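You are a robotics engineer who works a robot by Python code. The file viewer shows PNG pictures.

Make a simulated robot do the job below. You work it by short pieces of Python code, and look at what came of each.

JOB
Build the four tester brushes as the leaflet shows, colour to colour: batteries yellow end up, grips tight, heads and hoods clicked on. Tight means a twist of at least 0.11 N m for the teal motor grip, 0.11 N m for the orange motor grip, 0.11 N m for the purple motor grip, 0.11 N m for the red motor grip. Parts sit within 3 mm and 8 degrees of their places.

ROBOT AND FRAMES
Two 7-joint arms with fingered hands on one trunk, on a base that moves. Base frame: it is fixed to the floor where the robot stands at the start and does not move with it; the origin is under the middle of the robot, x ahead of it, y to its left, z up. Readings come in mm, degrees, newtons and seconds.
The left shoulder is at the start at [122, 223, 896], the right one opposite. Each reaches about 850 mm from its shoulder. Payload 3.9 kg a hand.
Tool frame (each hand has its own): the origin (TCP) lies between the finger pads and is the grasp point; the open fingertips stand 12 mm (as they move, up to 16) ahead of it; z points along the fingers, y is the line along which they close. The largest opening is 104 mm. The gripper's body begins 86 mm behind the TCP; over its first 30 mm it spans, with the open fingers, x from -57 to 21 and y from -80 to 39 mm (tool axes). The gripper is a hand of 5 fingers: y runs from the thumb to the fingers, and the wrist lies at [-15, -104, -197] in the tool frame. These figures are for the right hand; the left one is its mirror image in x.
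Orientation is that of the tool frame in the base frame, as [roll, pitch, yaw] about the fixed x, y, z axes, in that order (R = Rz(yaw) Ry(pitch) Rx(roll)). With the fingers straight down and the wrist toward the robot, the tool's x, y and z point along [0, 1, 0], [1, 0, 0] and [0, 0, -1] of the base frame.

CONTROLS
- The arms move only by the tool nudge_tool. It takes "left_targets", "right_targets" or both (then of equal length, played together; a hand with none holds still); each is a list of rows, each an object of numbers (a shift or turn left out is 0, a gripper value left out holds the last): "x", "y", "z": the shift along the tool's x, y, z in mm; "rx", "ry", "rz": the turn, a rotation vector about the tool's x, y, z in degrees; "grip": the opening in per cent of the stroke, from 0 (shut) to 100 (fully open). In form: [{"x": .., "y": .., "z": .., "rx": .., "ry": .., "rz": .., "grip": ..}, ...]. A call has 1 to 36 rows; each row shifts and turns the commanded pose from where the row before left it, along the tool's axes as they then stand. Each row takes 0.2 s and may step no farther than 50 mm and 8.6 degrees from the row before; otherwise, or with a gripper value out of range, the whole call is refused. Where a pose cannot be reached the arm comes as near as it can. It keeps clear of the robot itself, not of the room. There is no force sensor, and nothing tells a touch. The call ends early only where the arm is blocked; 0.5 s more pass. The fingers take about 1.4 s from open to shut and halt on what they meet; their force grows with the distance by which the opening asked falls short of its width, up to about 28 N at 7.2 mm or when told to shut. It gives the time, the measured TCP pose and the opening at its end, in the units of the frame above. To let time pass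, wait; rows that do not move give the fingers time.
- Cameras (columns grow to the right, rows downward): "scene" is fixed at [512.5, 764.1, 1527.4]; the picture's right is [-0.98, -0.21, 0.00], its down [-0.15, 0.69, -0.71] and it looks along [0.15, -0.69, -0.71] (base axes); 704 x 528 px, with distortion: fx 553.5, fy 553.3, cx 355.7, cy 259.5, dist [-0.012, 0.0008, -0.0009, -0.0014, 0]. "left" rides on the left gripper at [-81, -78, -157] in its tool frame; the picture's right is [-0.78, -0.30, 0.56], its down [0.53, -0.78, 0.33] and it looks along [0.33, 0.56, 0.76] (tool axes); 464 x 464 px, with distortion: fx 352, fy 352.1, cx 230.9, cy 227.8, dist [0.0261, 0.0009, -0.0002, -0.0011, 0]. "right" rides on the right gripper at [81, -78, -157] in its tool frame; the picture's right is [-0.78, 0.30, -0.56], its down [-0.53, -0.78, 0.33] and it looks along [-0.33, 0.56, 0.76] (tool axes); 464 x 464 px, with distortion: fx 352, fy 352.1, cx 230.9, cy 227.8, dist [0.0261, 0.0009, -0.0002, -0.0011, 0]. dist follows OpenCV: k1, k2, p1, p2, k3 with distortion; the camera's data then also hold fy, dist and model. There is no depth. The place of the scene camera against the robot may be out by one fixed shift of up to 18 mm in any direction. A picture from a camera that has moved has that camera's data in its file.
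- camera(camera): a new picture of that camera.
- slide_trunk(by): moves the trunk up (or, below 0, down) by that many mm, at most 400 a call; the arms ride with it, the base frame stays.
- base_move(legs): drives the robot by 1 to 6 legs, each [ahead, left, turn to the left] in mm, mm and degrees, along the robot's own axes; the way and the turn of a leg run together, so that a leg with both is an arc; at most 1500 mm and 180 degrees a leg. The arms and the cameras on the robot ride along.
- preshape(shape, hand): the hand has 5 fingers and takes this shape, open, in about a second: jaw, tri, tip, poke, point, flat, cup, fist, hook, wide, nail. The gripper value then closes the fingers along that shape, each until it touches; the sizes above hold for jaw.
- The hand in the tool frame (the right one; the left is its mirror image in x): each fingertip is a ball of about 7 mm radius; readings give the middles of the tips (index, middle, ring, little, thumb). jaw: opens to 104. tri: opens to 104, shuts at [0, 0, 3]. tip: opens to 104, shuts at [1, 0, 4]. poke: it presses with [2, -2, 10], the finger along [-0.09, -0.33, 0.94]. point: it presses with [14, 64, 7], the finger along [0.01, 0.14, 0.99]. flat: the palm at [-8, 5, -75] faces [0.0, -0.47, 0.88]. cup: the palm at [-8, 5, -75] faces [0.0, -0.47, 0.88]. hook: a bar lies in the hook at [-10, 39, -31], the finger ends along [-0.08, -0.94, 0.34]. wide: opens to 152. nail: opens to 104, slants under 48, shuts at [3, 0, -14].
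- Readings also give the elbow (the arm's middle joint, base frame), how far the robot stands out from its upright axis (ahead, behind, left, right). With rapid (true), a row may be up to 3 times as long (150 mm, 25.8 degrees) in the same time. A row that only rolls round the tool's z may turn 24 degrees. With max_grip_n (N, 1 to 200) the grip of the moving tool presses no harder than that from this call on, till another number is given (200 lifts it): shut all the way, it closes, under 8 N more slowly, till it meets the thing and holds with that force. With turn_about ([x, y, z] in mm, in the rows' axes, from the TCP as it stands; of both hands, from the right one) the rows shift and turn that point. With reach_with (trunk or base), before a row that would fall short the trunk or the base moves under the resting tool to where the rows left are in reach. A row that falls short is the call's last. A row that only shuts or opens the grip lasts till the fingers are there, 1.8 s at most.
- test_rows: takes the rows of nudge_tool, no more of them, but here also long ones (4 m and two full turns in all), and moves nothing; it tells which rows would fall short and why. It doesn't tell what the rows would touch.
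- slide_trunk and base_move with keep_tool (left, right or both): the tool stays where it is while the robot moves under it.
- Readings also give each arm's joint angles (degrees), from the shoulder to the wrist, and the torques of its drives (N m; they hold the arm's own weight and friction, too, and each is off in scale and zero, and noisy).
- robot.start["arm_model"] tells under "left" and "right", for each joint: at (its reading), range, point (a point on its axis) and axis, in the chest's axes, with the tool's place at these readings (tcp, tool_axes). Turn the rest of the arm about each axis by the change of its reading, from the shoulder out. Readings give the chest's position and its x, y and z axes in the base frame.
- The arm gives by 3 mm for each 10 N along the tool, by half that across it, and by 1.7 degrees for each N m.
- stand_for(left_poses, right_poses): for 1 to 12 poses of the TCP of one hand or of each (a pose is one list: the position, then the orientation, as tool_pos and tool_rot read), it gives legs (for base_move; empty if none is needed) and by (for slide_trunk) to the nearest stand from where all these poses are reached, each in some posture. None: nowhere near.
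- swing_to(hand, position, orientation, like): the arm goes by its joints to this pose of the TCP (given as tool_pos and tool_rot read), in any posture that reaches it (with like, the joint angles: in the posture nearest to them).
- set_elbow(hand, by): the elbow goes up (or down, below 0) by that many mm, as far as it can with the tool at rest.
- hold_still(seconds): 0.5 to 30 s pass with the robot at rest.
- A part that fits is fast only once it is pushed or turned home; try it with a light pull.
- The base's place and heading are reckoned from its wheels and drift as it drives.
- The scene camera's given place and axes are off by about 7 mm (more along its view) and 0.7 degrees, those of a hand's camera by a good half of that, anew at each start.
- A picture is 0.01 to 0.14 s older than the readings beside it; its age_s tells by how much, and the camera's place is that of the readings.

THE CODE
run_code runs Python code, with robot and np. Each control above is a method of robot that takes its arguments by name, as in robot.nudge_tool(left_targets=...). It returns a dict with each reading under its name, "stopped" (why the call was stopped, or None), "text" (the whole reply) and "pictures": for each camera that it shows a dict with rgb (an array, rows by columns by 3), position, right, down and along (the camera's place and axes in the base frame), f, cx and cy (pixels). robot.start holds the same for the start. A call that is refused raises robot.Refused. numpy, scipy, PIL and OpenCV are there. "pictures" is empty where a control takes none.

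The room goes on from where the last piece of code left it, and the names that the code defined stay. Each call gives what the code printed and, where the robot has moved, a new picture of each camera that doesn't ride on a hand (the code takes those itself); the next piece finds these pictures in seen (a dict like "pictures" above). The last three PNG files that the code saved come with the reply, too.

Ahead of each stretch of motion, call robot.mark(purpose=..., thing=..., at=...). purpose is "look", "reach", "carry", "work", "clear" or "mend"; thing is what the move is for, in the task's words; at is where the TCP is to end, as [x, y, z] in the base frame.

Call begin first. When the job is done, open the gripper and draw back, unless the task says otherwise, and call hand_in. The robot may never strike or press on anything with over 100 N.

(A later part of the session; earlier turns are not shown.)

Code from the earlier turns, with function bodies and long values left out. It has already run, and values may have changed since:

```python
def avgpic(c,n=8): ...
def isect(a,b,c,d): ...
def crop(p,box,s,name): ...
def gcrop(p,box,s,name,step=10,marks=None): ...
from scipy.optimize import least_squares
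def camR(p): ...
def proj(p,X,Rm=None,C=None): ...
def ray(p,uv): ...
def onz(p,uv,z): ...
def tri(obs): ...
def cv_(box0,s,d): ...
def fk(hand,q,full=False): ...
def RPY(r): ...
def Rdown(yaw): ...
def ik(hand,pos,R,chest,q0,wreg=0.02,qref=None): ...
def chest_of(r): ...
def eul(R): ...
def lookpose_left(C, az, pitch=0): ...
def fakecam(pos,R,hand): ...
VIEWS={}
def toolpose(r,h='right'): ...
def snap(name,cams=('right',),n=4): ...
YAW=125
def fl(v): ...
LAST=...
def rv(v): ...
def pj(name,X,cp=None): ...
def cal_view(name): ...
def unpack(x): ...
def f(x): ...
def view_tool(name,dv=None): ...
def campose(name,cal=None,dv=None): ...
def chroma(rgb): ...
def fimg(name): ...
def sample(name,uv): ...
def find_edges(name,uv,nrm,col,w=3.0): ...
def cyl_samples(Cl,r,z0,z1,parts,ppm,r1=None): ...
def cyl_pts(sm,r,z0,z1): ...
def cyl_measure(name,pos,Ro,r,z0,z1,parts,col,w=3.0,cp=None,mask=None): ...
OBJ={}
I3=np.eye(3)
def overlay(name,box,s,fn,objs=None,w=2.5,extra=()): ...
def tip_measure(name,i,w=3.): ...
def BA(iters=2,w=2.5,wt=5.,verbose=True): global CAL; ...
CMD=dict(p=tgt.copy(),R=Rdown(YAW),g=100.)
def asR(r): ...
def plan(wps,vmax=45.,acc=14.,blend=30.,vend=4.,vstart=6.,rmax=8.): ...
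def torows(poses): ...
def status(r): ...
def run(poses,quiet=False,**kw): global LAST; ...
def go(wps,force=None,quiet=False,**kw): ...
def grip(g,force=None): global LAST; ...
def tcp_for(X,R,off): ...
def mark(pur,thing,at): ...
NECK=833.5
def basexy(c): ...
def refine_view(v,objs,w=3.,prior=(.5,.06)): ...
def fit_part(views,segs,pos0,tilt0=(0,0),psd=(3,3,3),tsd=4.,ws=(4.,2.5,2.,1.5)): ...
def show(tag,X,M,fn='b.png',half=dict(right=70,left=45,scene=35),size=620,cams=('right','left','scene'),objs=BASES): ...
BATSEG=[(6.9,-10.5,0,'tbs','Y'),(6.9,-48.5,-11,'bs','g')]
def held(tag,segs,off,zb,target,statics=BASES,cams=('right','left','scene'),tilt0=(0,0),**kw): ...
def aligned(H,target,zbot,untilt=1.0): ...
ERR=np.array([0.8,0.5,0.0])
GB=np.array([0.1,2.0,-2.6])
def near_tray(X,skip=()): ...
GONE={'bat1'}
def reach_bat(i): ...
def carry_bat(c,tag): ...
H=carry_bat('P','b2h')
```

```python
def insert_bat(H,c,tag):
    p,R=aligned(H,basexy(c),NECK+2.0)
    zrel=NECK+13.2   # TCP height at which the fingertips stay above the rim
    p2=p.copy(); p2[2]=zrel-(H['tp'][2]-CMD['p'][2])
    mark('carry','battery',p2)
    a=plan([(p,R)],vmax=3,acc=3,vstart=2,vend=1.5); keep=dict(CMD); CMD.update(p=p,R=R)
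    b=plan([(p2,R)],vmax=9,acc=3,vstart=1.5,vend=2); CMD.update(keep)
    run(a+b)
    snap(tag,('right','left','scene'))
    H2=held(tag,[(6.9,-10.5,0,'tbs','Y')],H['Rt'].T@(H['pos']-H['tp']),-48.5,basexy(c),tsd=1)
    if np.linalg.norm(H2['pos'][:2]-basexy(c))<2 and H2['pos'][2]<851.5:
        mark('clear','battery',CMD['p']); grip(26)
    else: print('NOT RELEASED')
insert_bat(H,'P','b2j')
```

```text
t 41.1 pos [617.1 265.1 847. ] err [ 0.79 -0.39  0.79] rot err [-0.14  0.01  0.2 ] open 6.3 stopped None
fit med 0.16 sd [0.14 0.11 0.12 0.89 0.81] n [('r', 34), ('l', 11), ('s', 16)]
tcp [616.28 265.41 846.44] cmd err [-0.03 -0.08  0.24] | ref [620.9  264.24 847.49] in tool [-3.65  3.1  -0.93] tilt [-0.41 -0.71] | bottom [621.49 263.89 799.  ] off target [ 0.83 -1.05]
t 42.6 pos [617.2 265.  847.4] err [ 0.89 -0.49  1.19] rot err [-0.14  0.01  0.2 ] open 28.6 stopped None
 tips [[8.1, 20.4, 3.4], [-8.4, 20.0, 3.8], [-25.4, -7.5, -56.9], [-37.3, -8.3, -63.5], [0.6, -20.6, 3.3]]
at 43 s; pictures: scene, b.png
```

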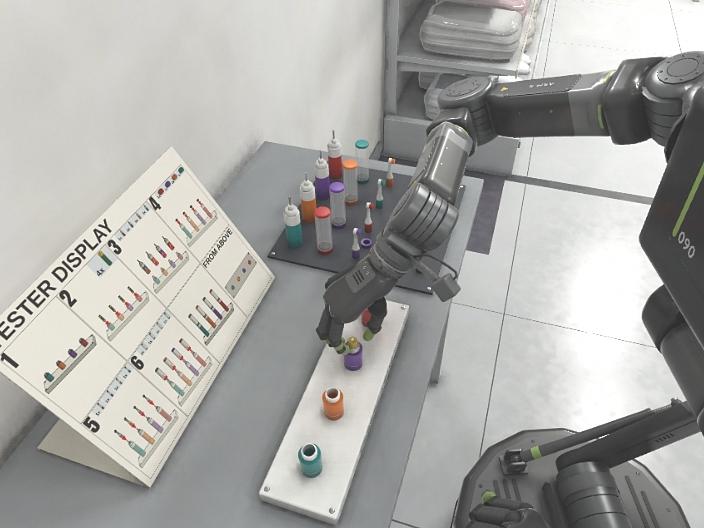

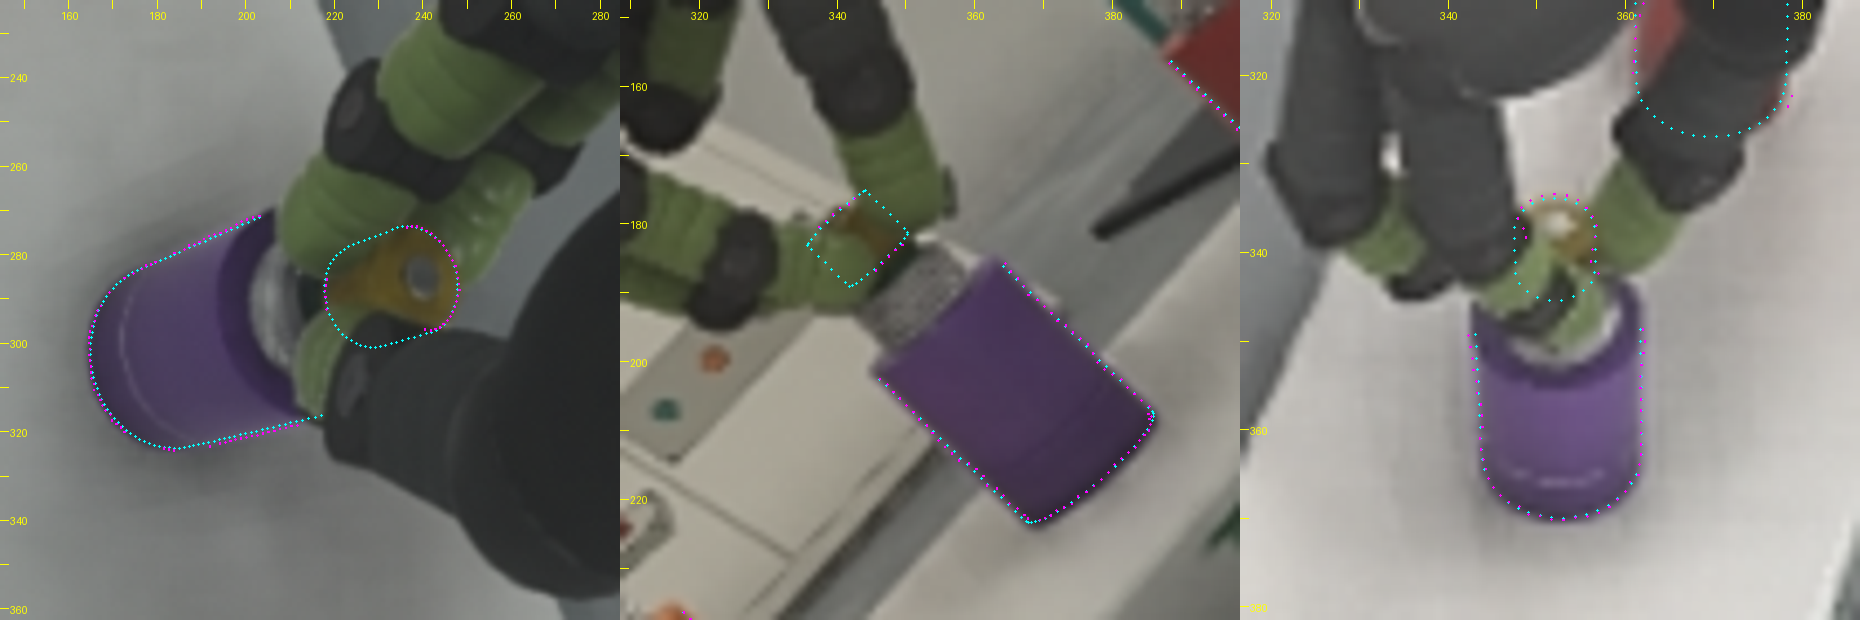

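```python
ERR=np.array([0.4,0.7,0.8]); GB=np.array([0.4,1.2,-2.6])
o=reach_bat(3); print(LAST['right_joint angles'])
```

```text
t 46.6 pos [ 589.7 -144.8  811. ] err [ 1.38  1.35 -0.1 ] rot err [ 0.06 -0.08 -0.1 ] open 28.6 stopped None
fit med 0.1 sd [0.22 0.07 0.29 0.1  0.1 ] n [('r', 74)]
battery in tool [ 0.65  0.32 -3.8 ]
[58.0, 100.1, -89.2, 105.5, 109.5, -21.3, -32.5]
at 47 s; pictures: scene, b.png
```

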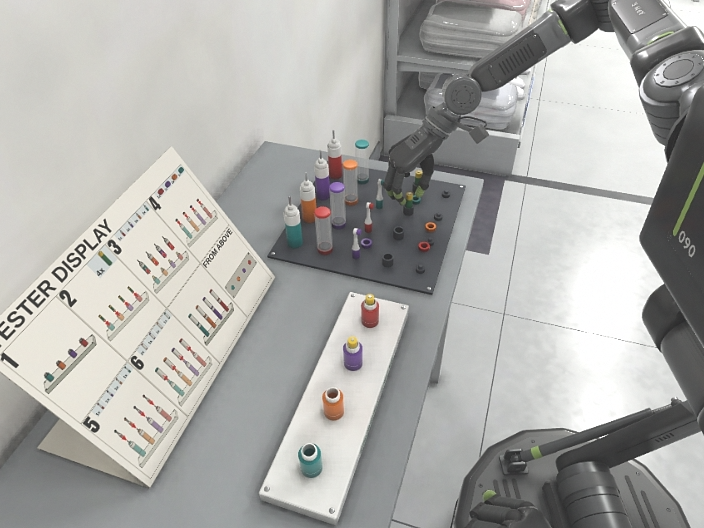

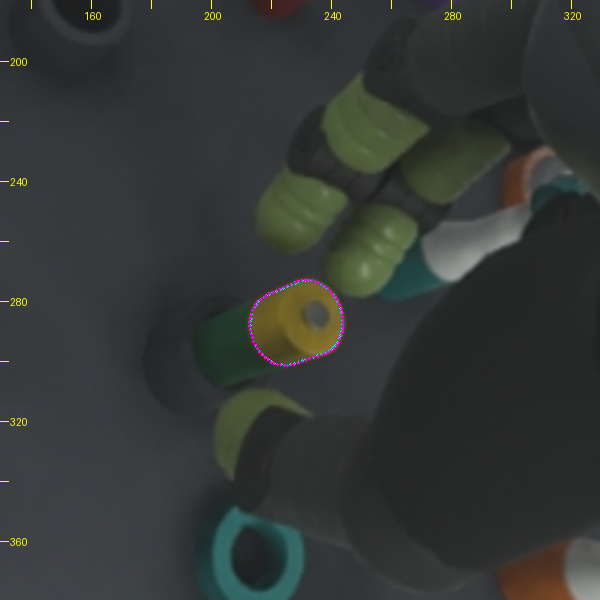

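```python
GB=np.array([0,2.2,-2.6]); ERR=np.array([0.5,0.2,0.4])
H=carry_bat('O','b3h'); GONE.add('bat3')
```

```text
t 48.1 pos [ 589.4 -145.3  811.2] err [1.08 0.85 0.1 ] rot err [ 0.06 -0.08 -0.1 ] open 9.7 stopped None
 tips [[7.7, 12.0, 3.8], [-8.3, 7.6, 3.6], [-25.2, -6.7, -56.8], [-36.2, -8.5, -63.1], [0.5, -11.3, 2.2]]
t 52.7 pos [630.9 353.3 885.3] err [2.69 0.13 0.3 ] rot err [-0.08 -0.06 -0.1 ] open 6.8 stopped None
fit med 0.19 sd [0.11 0.08 0.1  0.16 0.19] n [('r', 64), ('r', 52), ('l', 30), ('l', 56), ('s', 27), ('s', 22)]
tcp [629.77 354.66 885.17] cmd err [1.56 1.49 0.17] | ref [630.35 357.38 888.16] in tool [ 1.89  2.04 -2.99] tilt [-1.13  1.75] | bottom [628.86 356.42 839.69] off target [-1.65  1.8 ]
at 53 s; pictures: scene, b.png
```

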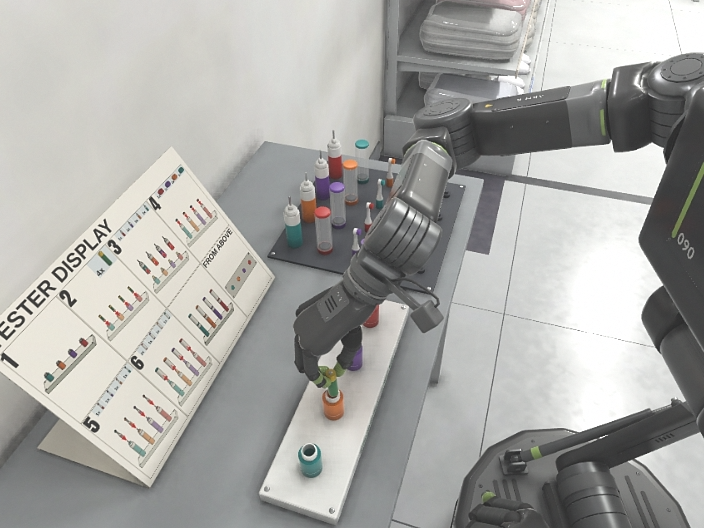

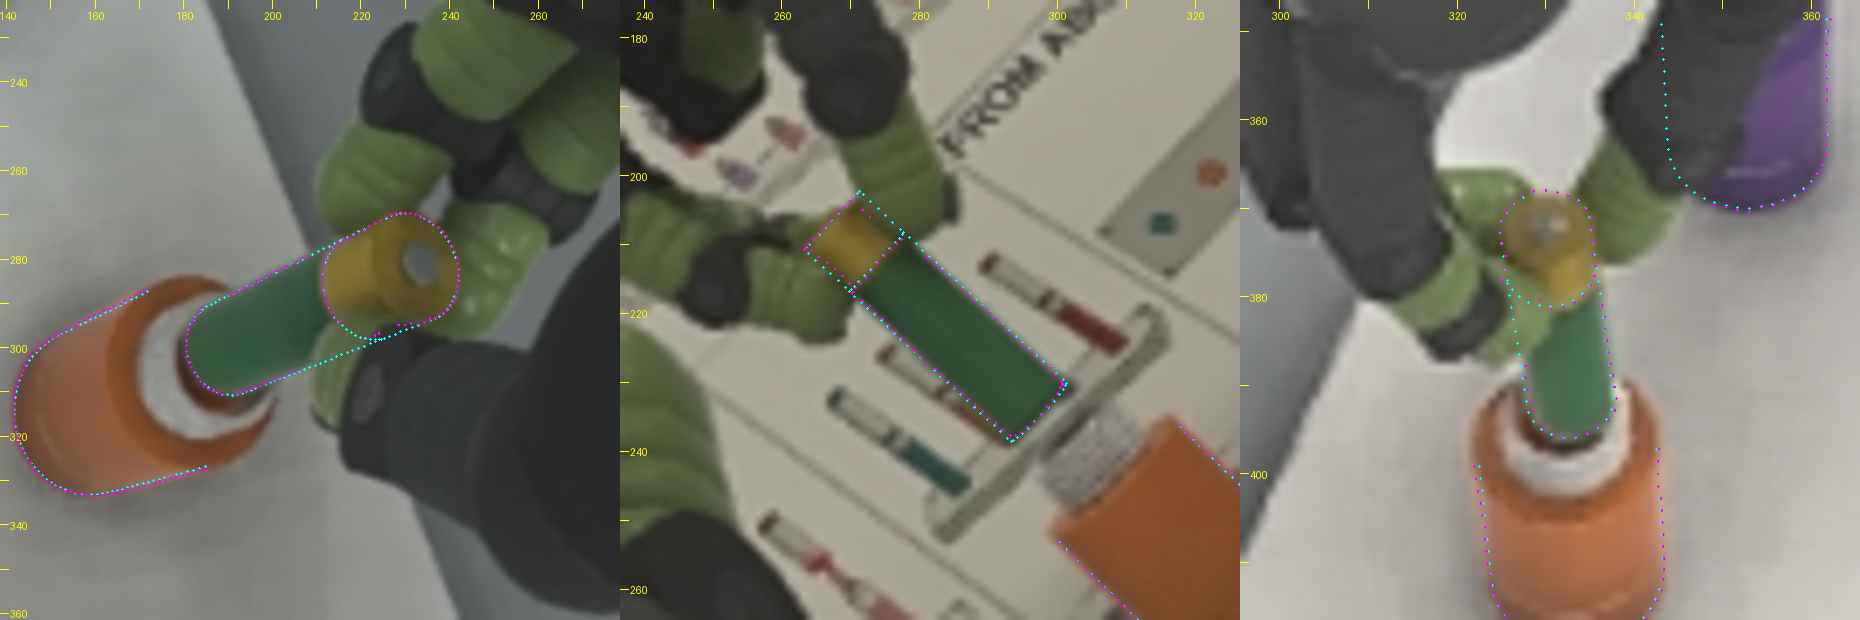

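```python
insert_bat(H,'O','b3j')
import shutil; shutil.copy('b.png','a.png')
if CMD['g']>20:
    ERR=np.array([0.9,0.9,0.5]); GB=np.array([0.2,1.5,-2.6])
    o=reach_bat(4); print(LAST['right_joint angles'])
```

```text
t 54.7 pos [632.2 348.7 852.6] err [ 3.73 -1.78  6.07] rot err [ 0.19 -0.13 -0.3 ] open 4.4 stopped None
fit med 0.06 sd [0.56 1.59 2.5  1.   0.99] n [('s', 12)]
tcp [631.56 350.36 853.05] cmd err [ 3.09 -0.11  6.52] | ref [631.87 349.65 858.18] in tool [-0.75  0.05 -5.13] tilt [-0.07  0.07] | bottom [631.81 349.6  809.68] off target [ 1.3  -5.03]
NOT RELEASED
at 55 s; pictures: scene, b.png, a.png
```

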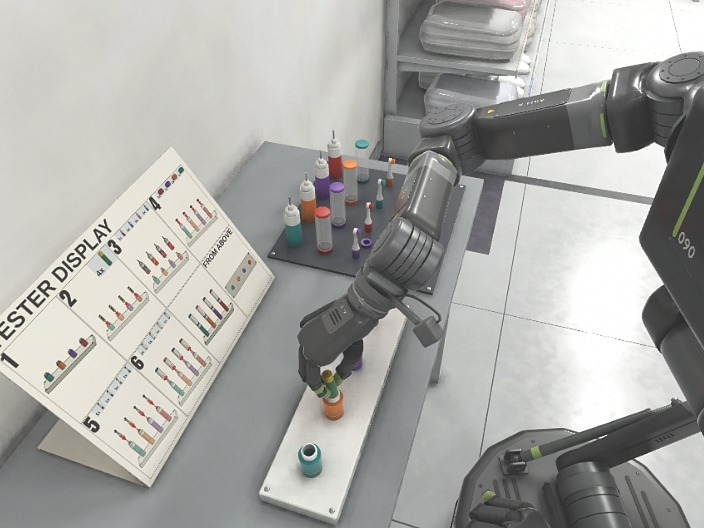

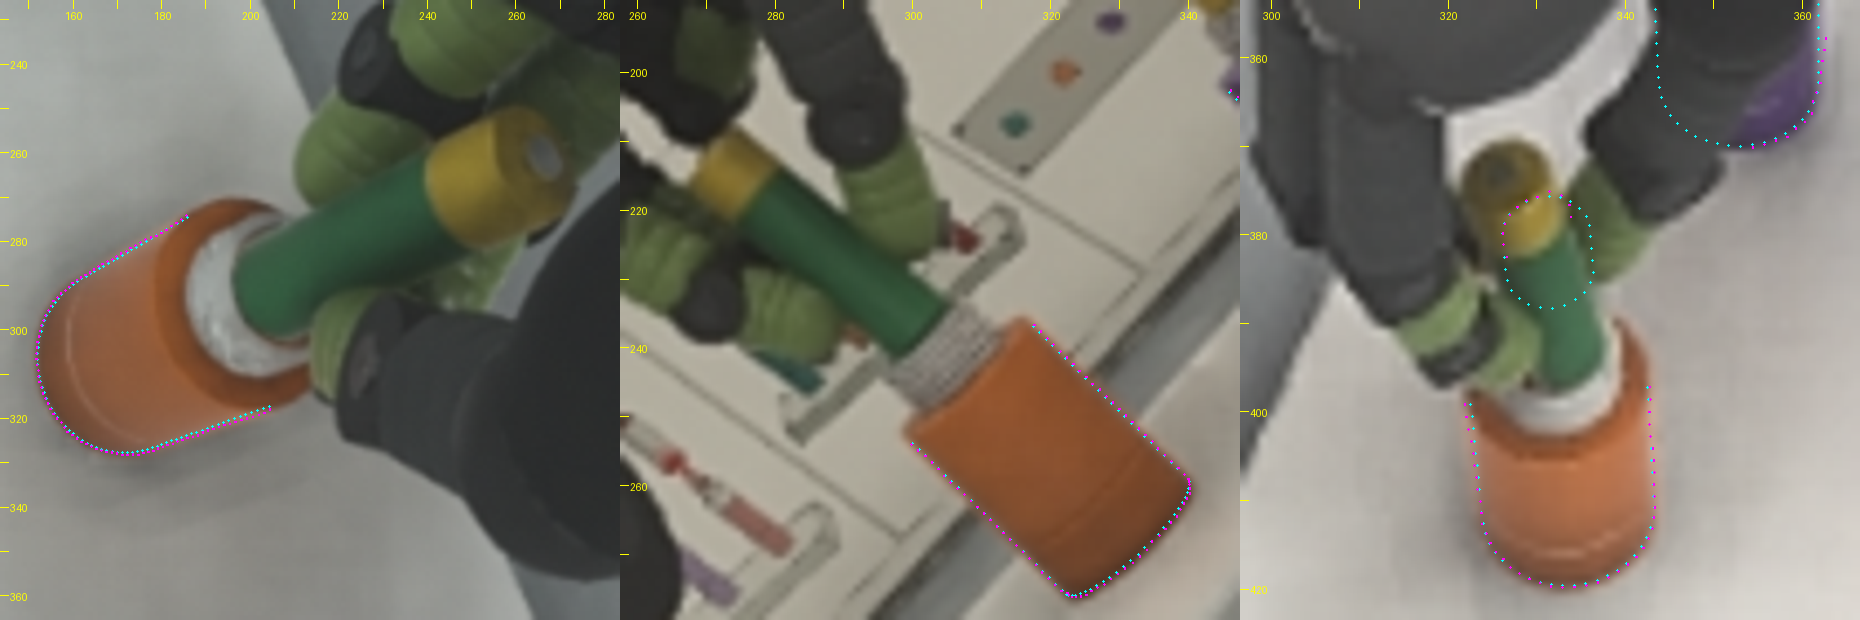

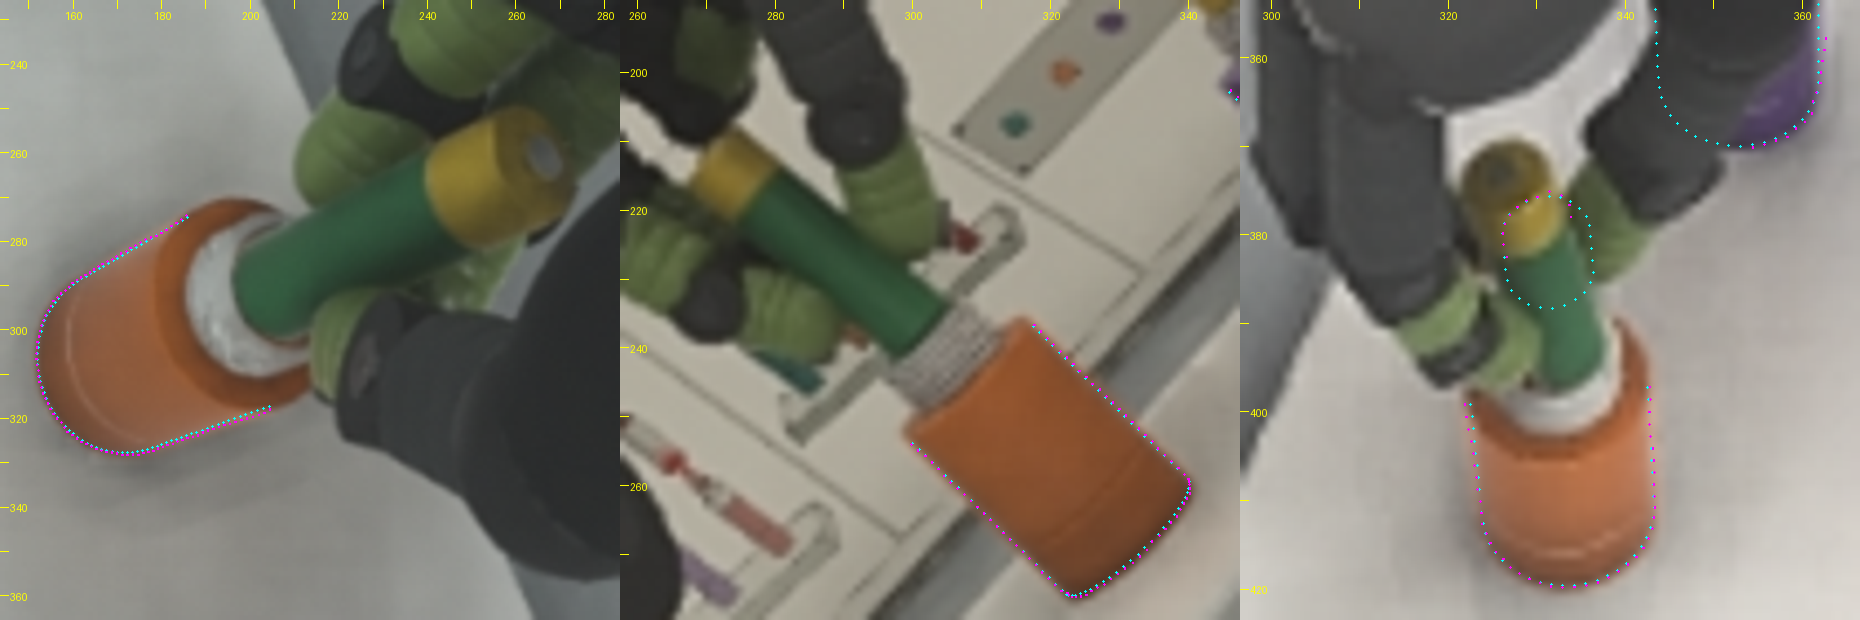

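```python
print(LAST['right_fingertips'],LAST['right_joint angles'],LAST['right_joint torques'])
p=CMD['p']+[0,0,13]
mark('mend','battery',p)
go([(p,)],vmax=5,acc=3,vstart=2,vend=2)
snap('b3m',('right','left','scene'))
print(LAST['right_fingertips'])
H=held('b3m',BATSEG,[1,6,-30],-48.5,basexy('O'),tilt0=(-5,3),psd=(6,6,6),tsd=8,ws=(8,6,4,2.5,2,1.5))
```

```text
[[9.5, 11.3, 3.6], [-9.0, 4.5, 2.9], [-24.7, -4.4, -64.8], [-37.3, -5.4, -70.3], [-2.1, -7.9, 2.0]] [66.0, 27.6, -76.5, 103.6, 35.2, -71.8, 55.8] [9.69, -1.64, 3.16, 2.28, 0.65, 0.72, -0.1]
t 56.0 pos [629.9 349.2 859.6] err [ 1.43 -1.28  0.07] rot err [ 0.02  0.11 -0.2 ] open 4.8 stopped None
[[7.5, 12.0, 4.1], [-8.9, 3.8, 2.0], [-25.4, -5.2, -65.7], [-37.2, -5.2, -69.5], [2.5, -11.5, 3.2]]
fit med 0.17 sd [0.13 0.07 0.11 0.13 0.19] n [('r', 76), ('r', 39), ('l', 25), ('l', 28), ('s', 30), ('s', 20)]
tcp [628.91 350.85 860.78] cmd err [0.44 0.38 1.25] | ref [629.71 353.44 887.26] in tool [  1.68   3.07 -26.39] tilt [5.08 5.33] | bottom [625.21 357.73 839.16] off target [-5.3  3.1]
at 56 s; pictures: scene, b.png
```

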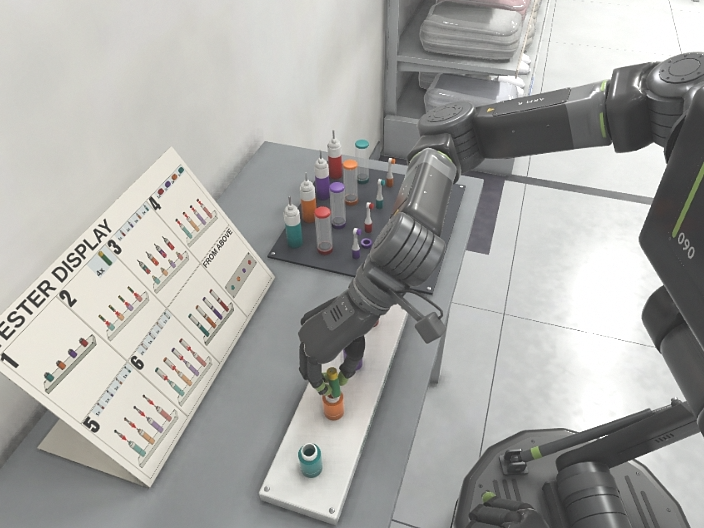

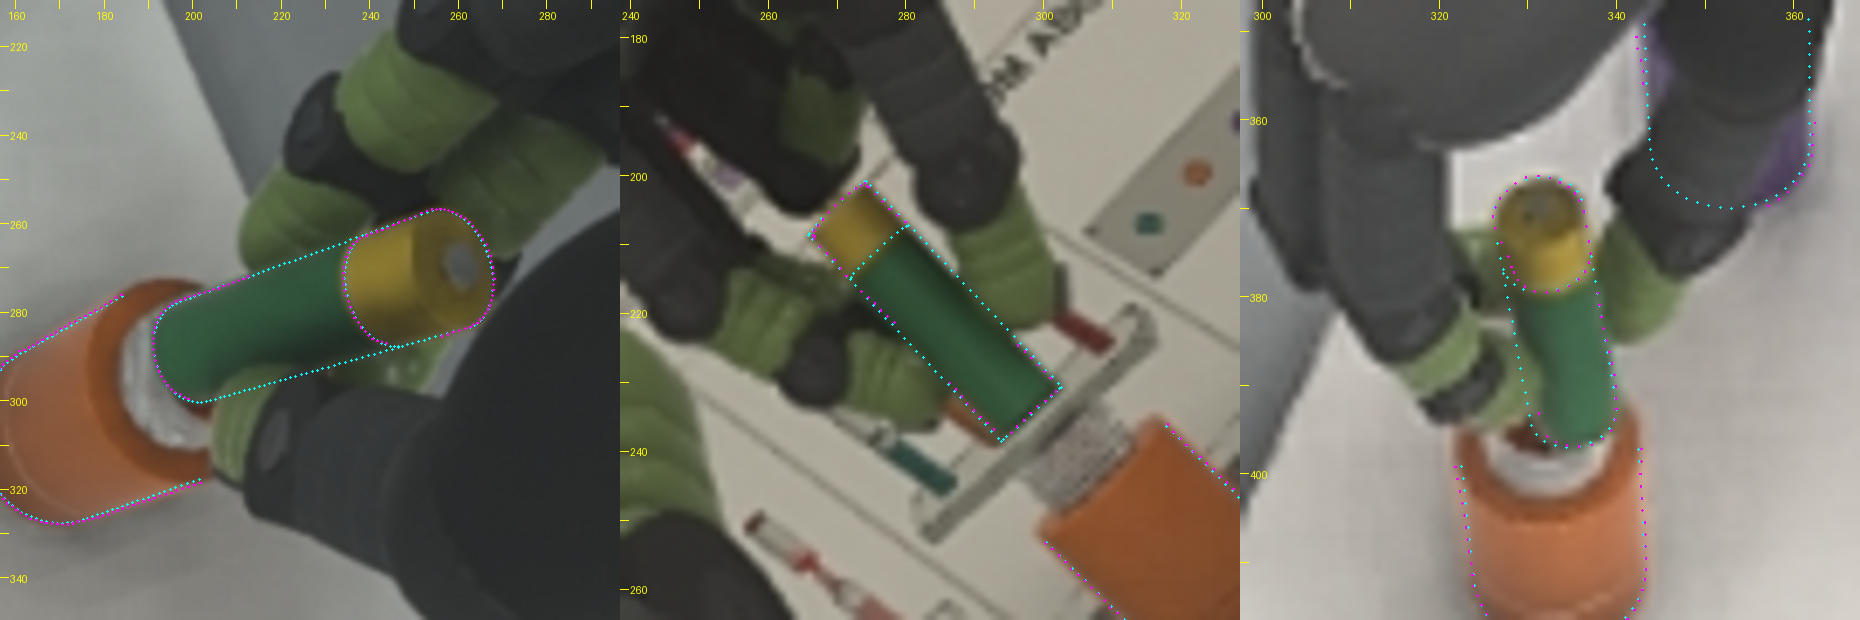

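```python
p,R=aligned(H,basexy('O'),NECK+3.5)
mark('mend','battery',p)
go([(p,R)],vmax=4,acc=3,vstart=2,vend=1.5,rmax=2.5)
snap('b3n',('right','left','scene'))
H=held('b3n',BATSEG,H['Rt'].T@(H['pos']-H['tp']),-48.5,basexy('O'))
```

```text
t 57.3 pos [631.4 349.1 859.8] err [-0.31 -0.23  1.65] rot err [ 0.03 -0.04 -0.3 ] open 4.7 stopped None
fit med 0.15 sd [0.13 0.07 0.1  0.12 0.18] n [('r', 74), ('r', 37), ('l', 37), ('l', 32), ('s', 30), ('s', 12)]
tcp [632.33 349.91 859.78] cmd err [0.62 0.58 1.63] | ref [631.83 355.66 886.11] in tool [  1.66   4.53 -26.53] tilt [-2.56  1.1 ] | bottom [630.89 353.5  837.67] off target [ 0.38 -1.13]
at 57 s; pictures: scene, b.png
```

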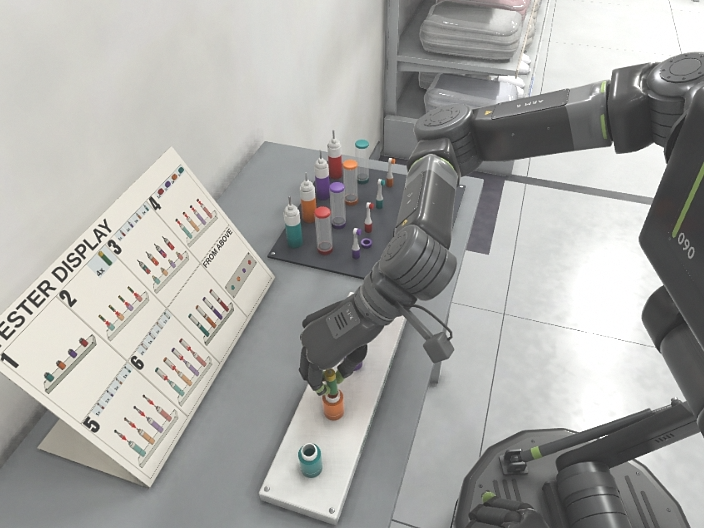

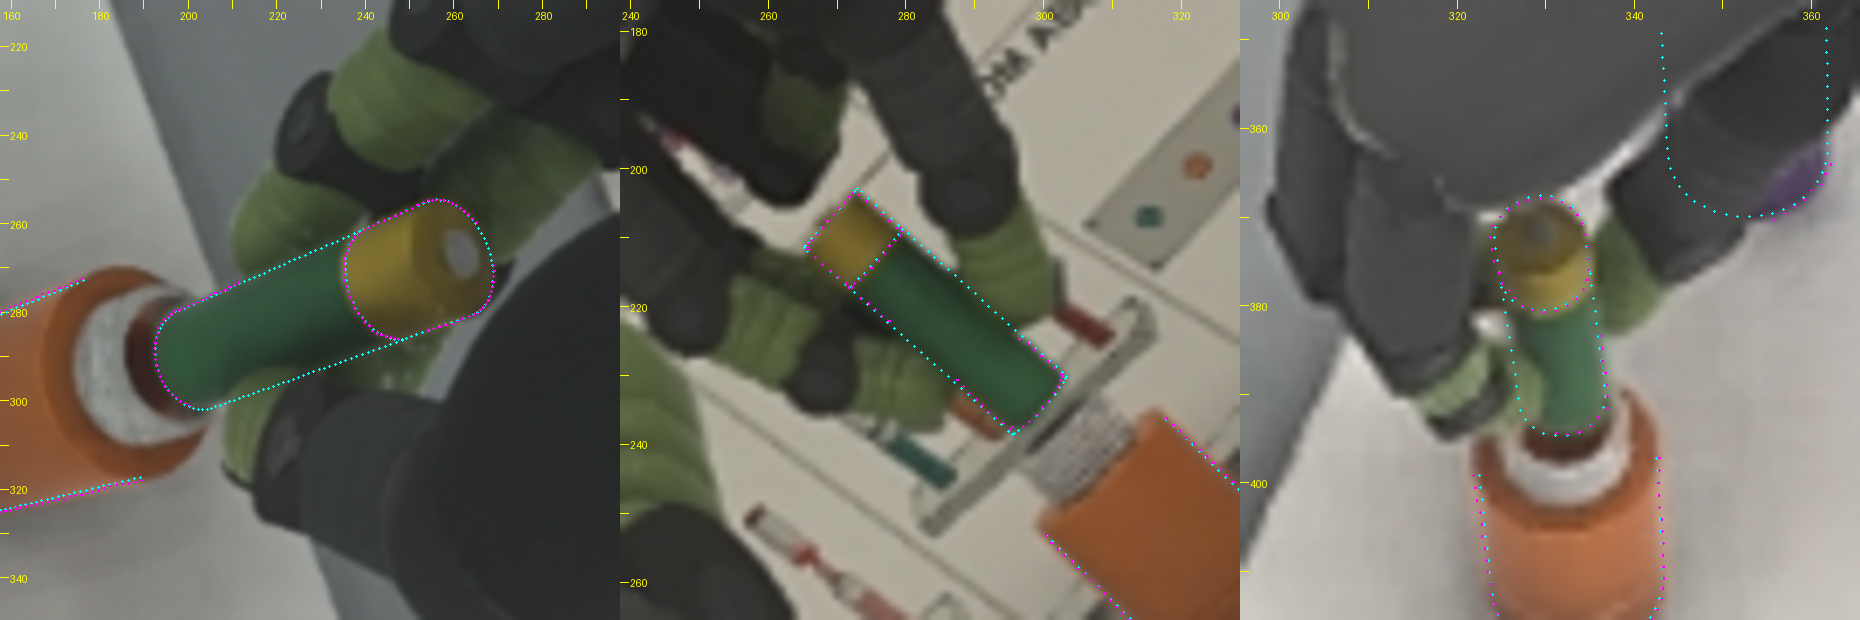

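```python
def fit_circle(items,r,z,col,parts,w=2.):
    # items: (view, xy); common radius, height and xy offset
    x=np.array([0,0,z,r])
    for it in range(3):
        M=[]
        for v,xy in items:
            m=cyl_measure(v,np.r_[xy+x[:2],x[2]],I3,x[3],-1,0,parts,col,w)
            if m is not None: M.append((v,xy,m))
        rf=lambda x:np.concatenate([np.sum((m['e']-pj(v,np.r_[xy+x[:2],x[2]]+cyl_pts(m['sm'],x[3],-1,0)))*m['n'],1) for v,xy,m in M])
        x=least_squares(lambda y:np.r_[rf(y),y[:2]*3],x,loss='cauchy',f_scale=.3).x
    print(x,np.median(abs(rf(x))),[len(m['e']) for _,_,m in M]); return x
its=[('s1_scene',basexy(c)) for c in 'RPOT']+[('h1_right',basexy('R')),('h1_right',basexy('P')),('tri_right',basexy('R')),('b1g_right',basexy('R')),('b3n_right',basexy('T')),('b2h_right',basexy('O')),('b1h_right',basexy('P')),('s0_left',basexy('R')),('s0_left',basexy('P'))]
fit_circle(its,8.,833.5,'K','N'); fit_circle(its,8.,833.5,'K','tN')
p,R=aligned(H,basexy('O'),NECK+2.0)
mark('mend','battery',p)
go([(p,R)],vmax=4,acc=3,vstart=2,vend=1.5,rmax=2.5)
snap('b3o',('right','left','scene'))
H=held('b3o',BATSEG,H['Rt'].T@(H['pos']-H['tp']),-48.5,basexy('O'))
```

```text
[  0.11  -0.04 833.46   8.21] 0.12506090296084424 [12, 12, 13, 14, 24, 23, 17, 31, 30, 26, 26, 14, 13]
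[  0.11  -0.01 833.46   8.22] 0.1666836061917988 [24, 25, 27, 29, 49, 47, 37, 45, 62, 54, 54, 28, 26]
t 58.2 pos [631.4 348.6 857.8] err [ 0.49 -0.88  1.98] rot err [-0.05  0.12 -0.04] open 4.5 stopped None
fit med 0.17 sd [0.13 0.07 0.1  0.13 0.19] n [('r', 77), ('r', 34), ('l', 39), ('l', 33), ('s', 30), ('s', 14)]
tcp [630.86 350.31 857.61] cmd err [-0.04  0.83  1.79] | ref [628.94 353.91 883.96] in tool [  1.39   3.18 -26.44] tilt [ 1.77 -1.26] | bottom [630.01 355.41 835.5 ] off target [-0.5   0.78]
at 58 s; pictures: scene, b.png
```

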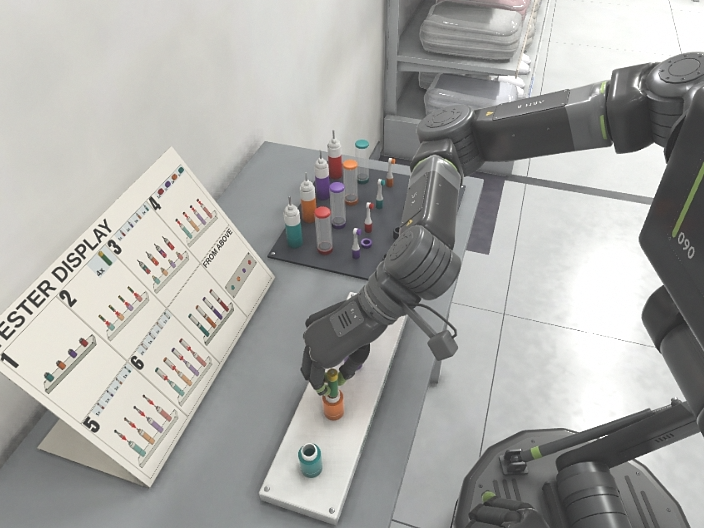

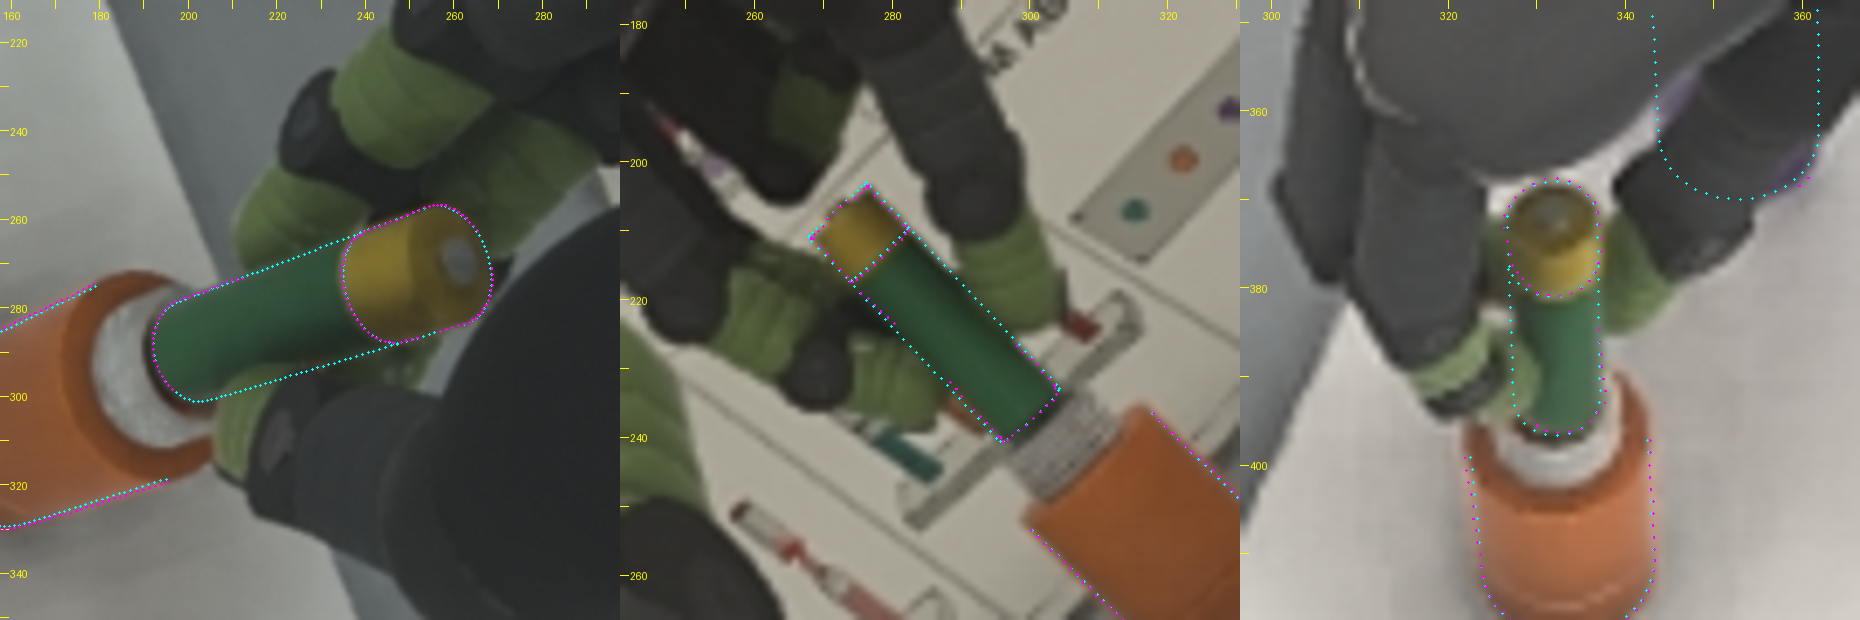

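```python
p=CMD['p']+[0.35,-0.55,-1]; p2=p+[0,0,-8.5]
mark('mend','battery',p2)
go([(p,),(p2,)],vmax=2.5,acc=1,vstart=1,vend=1.5,blend=0)
snap('b3p',('right','left','scene'))
H=held('b3p',[BATSEG[0],(6.9,-36,-11,'s','g')],H['Rt'].T@(H['pos']-H['tp']),-48.5,basexy('O'))
```

```text
t 59.6 pos [632.9 347.7 850.9] err [ 1.64 -1.23  4.58] rot err [ 0.09 -0.27 -0.2 ] open 3.3 stopped None
fit med 0.27 sd [0.23 0.08 0.18 0.27 0.76] n [('r', 37), ('r', 10), ('l', 7), ('l', 7), ('s', 18), ('s', 3)]
tcp [632.63 348.92 850.46] cmd err [ 1.37 -0.01  4.14] | ref [632.96 351.42 875.19] in tool [ -0.64   4.37 -24.47] tilt [4.79 3.46] | bottom [630.04 355.46 826.95] off target [-0.48  0.83]
at 60 s; pictures: scene, b.png
```

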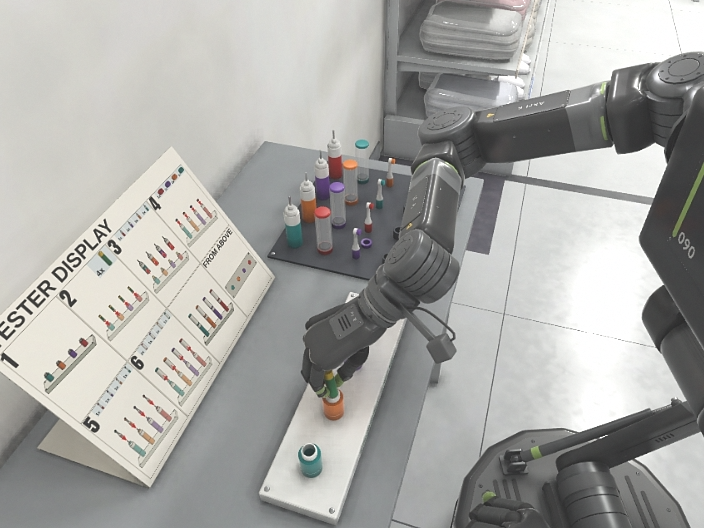

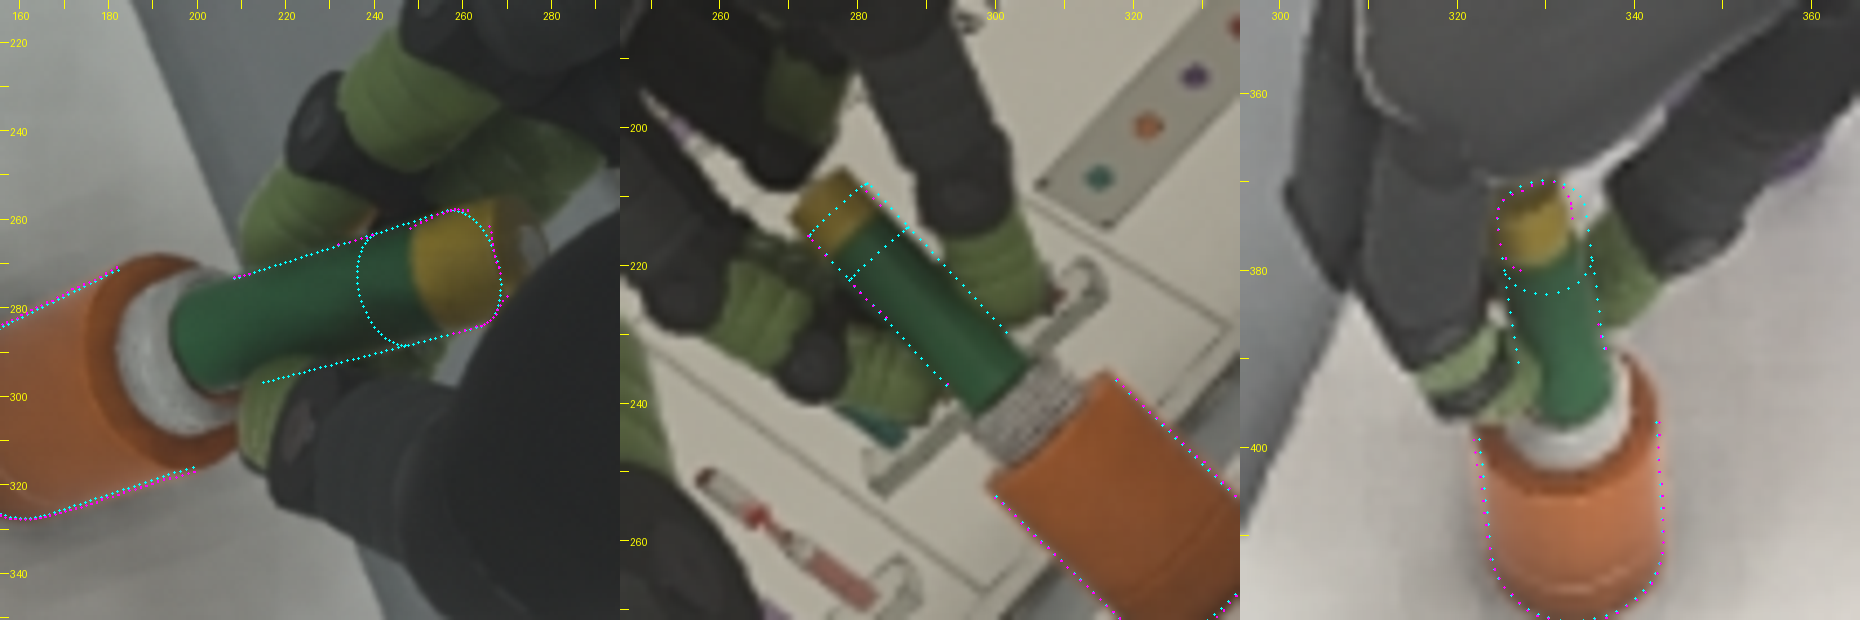

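```python
H=held('b3p',BATSEG,[0,6,-31.5],-48.5,basexy('O'),tilt0=(3,3),ws=(5,3,2,1.5))
for c,vs in dict(O=['s1_scene','b2h_right','b2j_right','b1h_right','s0_left','b3n_right','b3h_right'],P=['s1_scene','b1h_right','b1k_right','h1_right','s0_left'],T=['s1_scene','b3n_right','b3h_right','b2h_right'],R=['s1_scene','h1_right','tri_right','b1g_right']).items():
    for v in vs:
        pos,tl,M=fit_part([v],[(8.2,-1,0,'N','K')],np.r_[basexy(c),833.46],psd=(2,2,.01),tsd=.01,ws=(2,2))
        print('   ',c,v,pos[:2]-basexy(c))
gcrop(VIEWS['b3p_right'],(165,250,245,330),12,'a.png'); gcrop(VIEWS['b3o_right'],(165,250,245,330),12,'c.png')
```

```text
fit med 0.19 sd [0.18 0.07 0.16 0.15 0.24] n [('r', 50), ('r', 46), ('l', 25), ('l', 14), ('s', 19), ('s', 18)]
tcp [632.63 348.92 850.46] cmd err [ 1.37 -0.01  4.14] | ref [637.05 349.99 880.58] in tool [ -4.66   7.47 -29.17] tilt [6.28 8.72] | bottom [629.71 355.28 832.94] off target [-0.8   0.65]
fit med 0.14 sd [0.21 0.19 0.01 0.01 0.01] n [('s', 13)]
    O s1_scene [ 0.12 -0.04]
fit med 0.06 sd [0.09 0.09 0.01 0.01 0.01] n [('r', 26)]
    O b2h_right [0.17 0.14]
fit med 0.05 sd [0.08 0.08 0.01 0.01 0.01] n [('r', 30)]
    O b2j_right [0.21 0.03]
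fit med 0.04 sd [0.09 0.09 0.01 0.01 0.01] n [('r', 26)]
    O b1h_right [0.08 0.07]
fit med 0.14 sd [0.24 0.26 0.01 0.01 0.01] n [('l', 12)]
    O s0_left [ 0.06 -0.03]
fit med 0.09 sd [0.08 0.09 0.01 0.01 0.01] n [('r', 31)]
    O b3n_right [ 0.23 -0.12]
fit med 0.08 sd [0.08 0.09 0.01 0.01 0.01] n [('r', 28)]
    O b3h_right [ 0.3 -0.1]
fit med 0.13 sd [0.24 0.24 0.01 0.01 0.01] n [('s', 12)]
    P s1_scene [0.15 0.07]
fit med 0.07 sd [0.09 0.09 0.01 0.01 0.01] n [('r', 26)]
    P b1h_right [0.19 0.03]
fit med 0.04 sd [0.08 0.08 0.01 0.01 0.01] n [('r', 30)]
    P b1k_right [0.19 0.05]
fit med 0.05 sd [0.1  0.1  0.01 0.01 0.01] n [('r', 23)]
    P h1_right [-0.05  0.12]
fit med 0.12 sd [0.21 0.22 0.01 0.01 0.01] n [('l', 13)]
    P s0_left [0.1  0.16]
fit med 0.1 sd [0.17 0.16 0.01 0.01 0.01] n [('s', 14)]
    T s1_scene [ 0.47 -0.39]
fit med 0.13 sd [0.09 0.08 0.01 0.01 0.01] n [('r', 30)]
    T b3n_right [0.51 0.08]
fit med 0.06 sd [0.09 0.09 0.01 0.01 0.01] n [('r', 27)]
    T b3h_right [0.47 0.15]
fit med 0.07 sd [0.09 0.1  0.01 0.01 0.01] n [('r', 26)]
    T b2h_right [0.39 0.23]
fit med 0.06 sd [0.26 0.25 0.01 0.01 0.01] n [('s', 12)]
    R s1_scene [ 0.07 -0.17]
fit med 0.06 sd [0.09 0.1  0.01 0.01 0.01] n [('r', 24)]
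    R h1_right [0.18 0.02]
fit med 0.1 sd [0.11 0.14 0.01 0.01 0.01] n [('r', 17)]
    R tri_right [ 0.47 -0.09]
fit med 0.12 sd [0.09 0.07 0.01 0.01 0.01] n [('r', 31)]
    R b1g_right [0.18 0.04]
at 60 s; pictures: b.png, a.png, c.png
```

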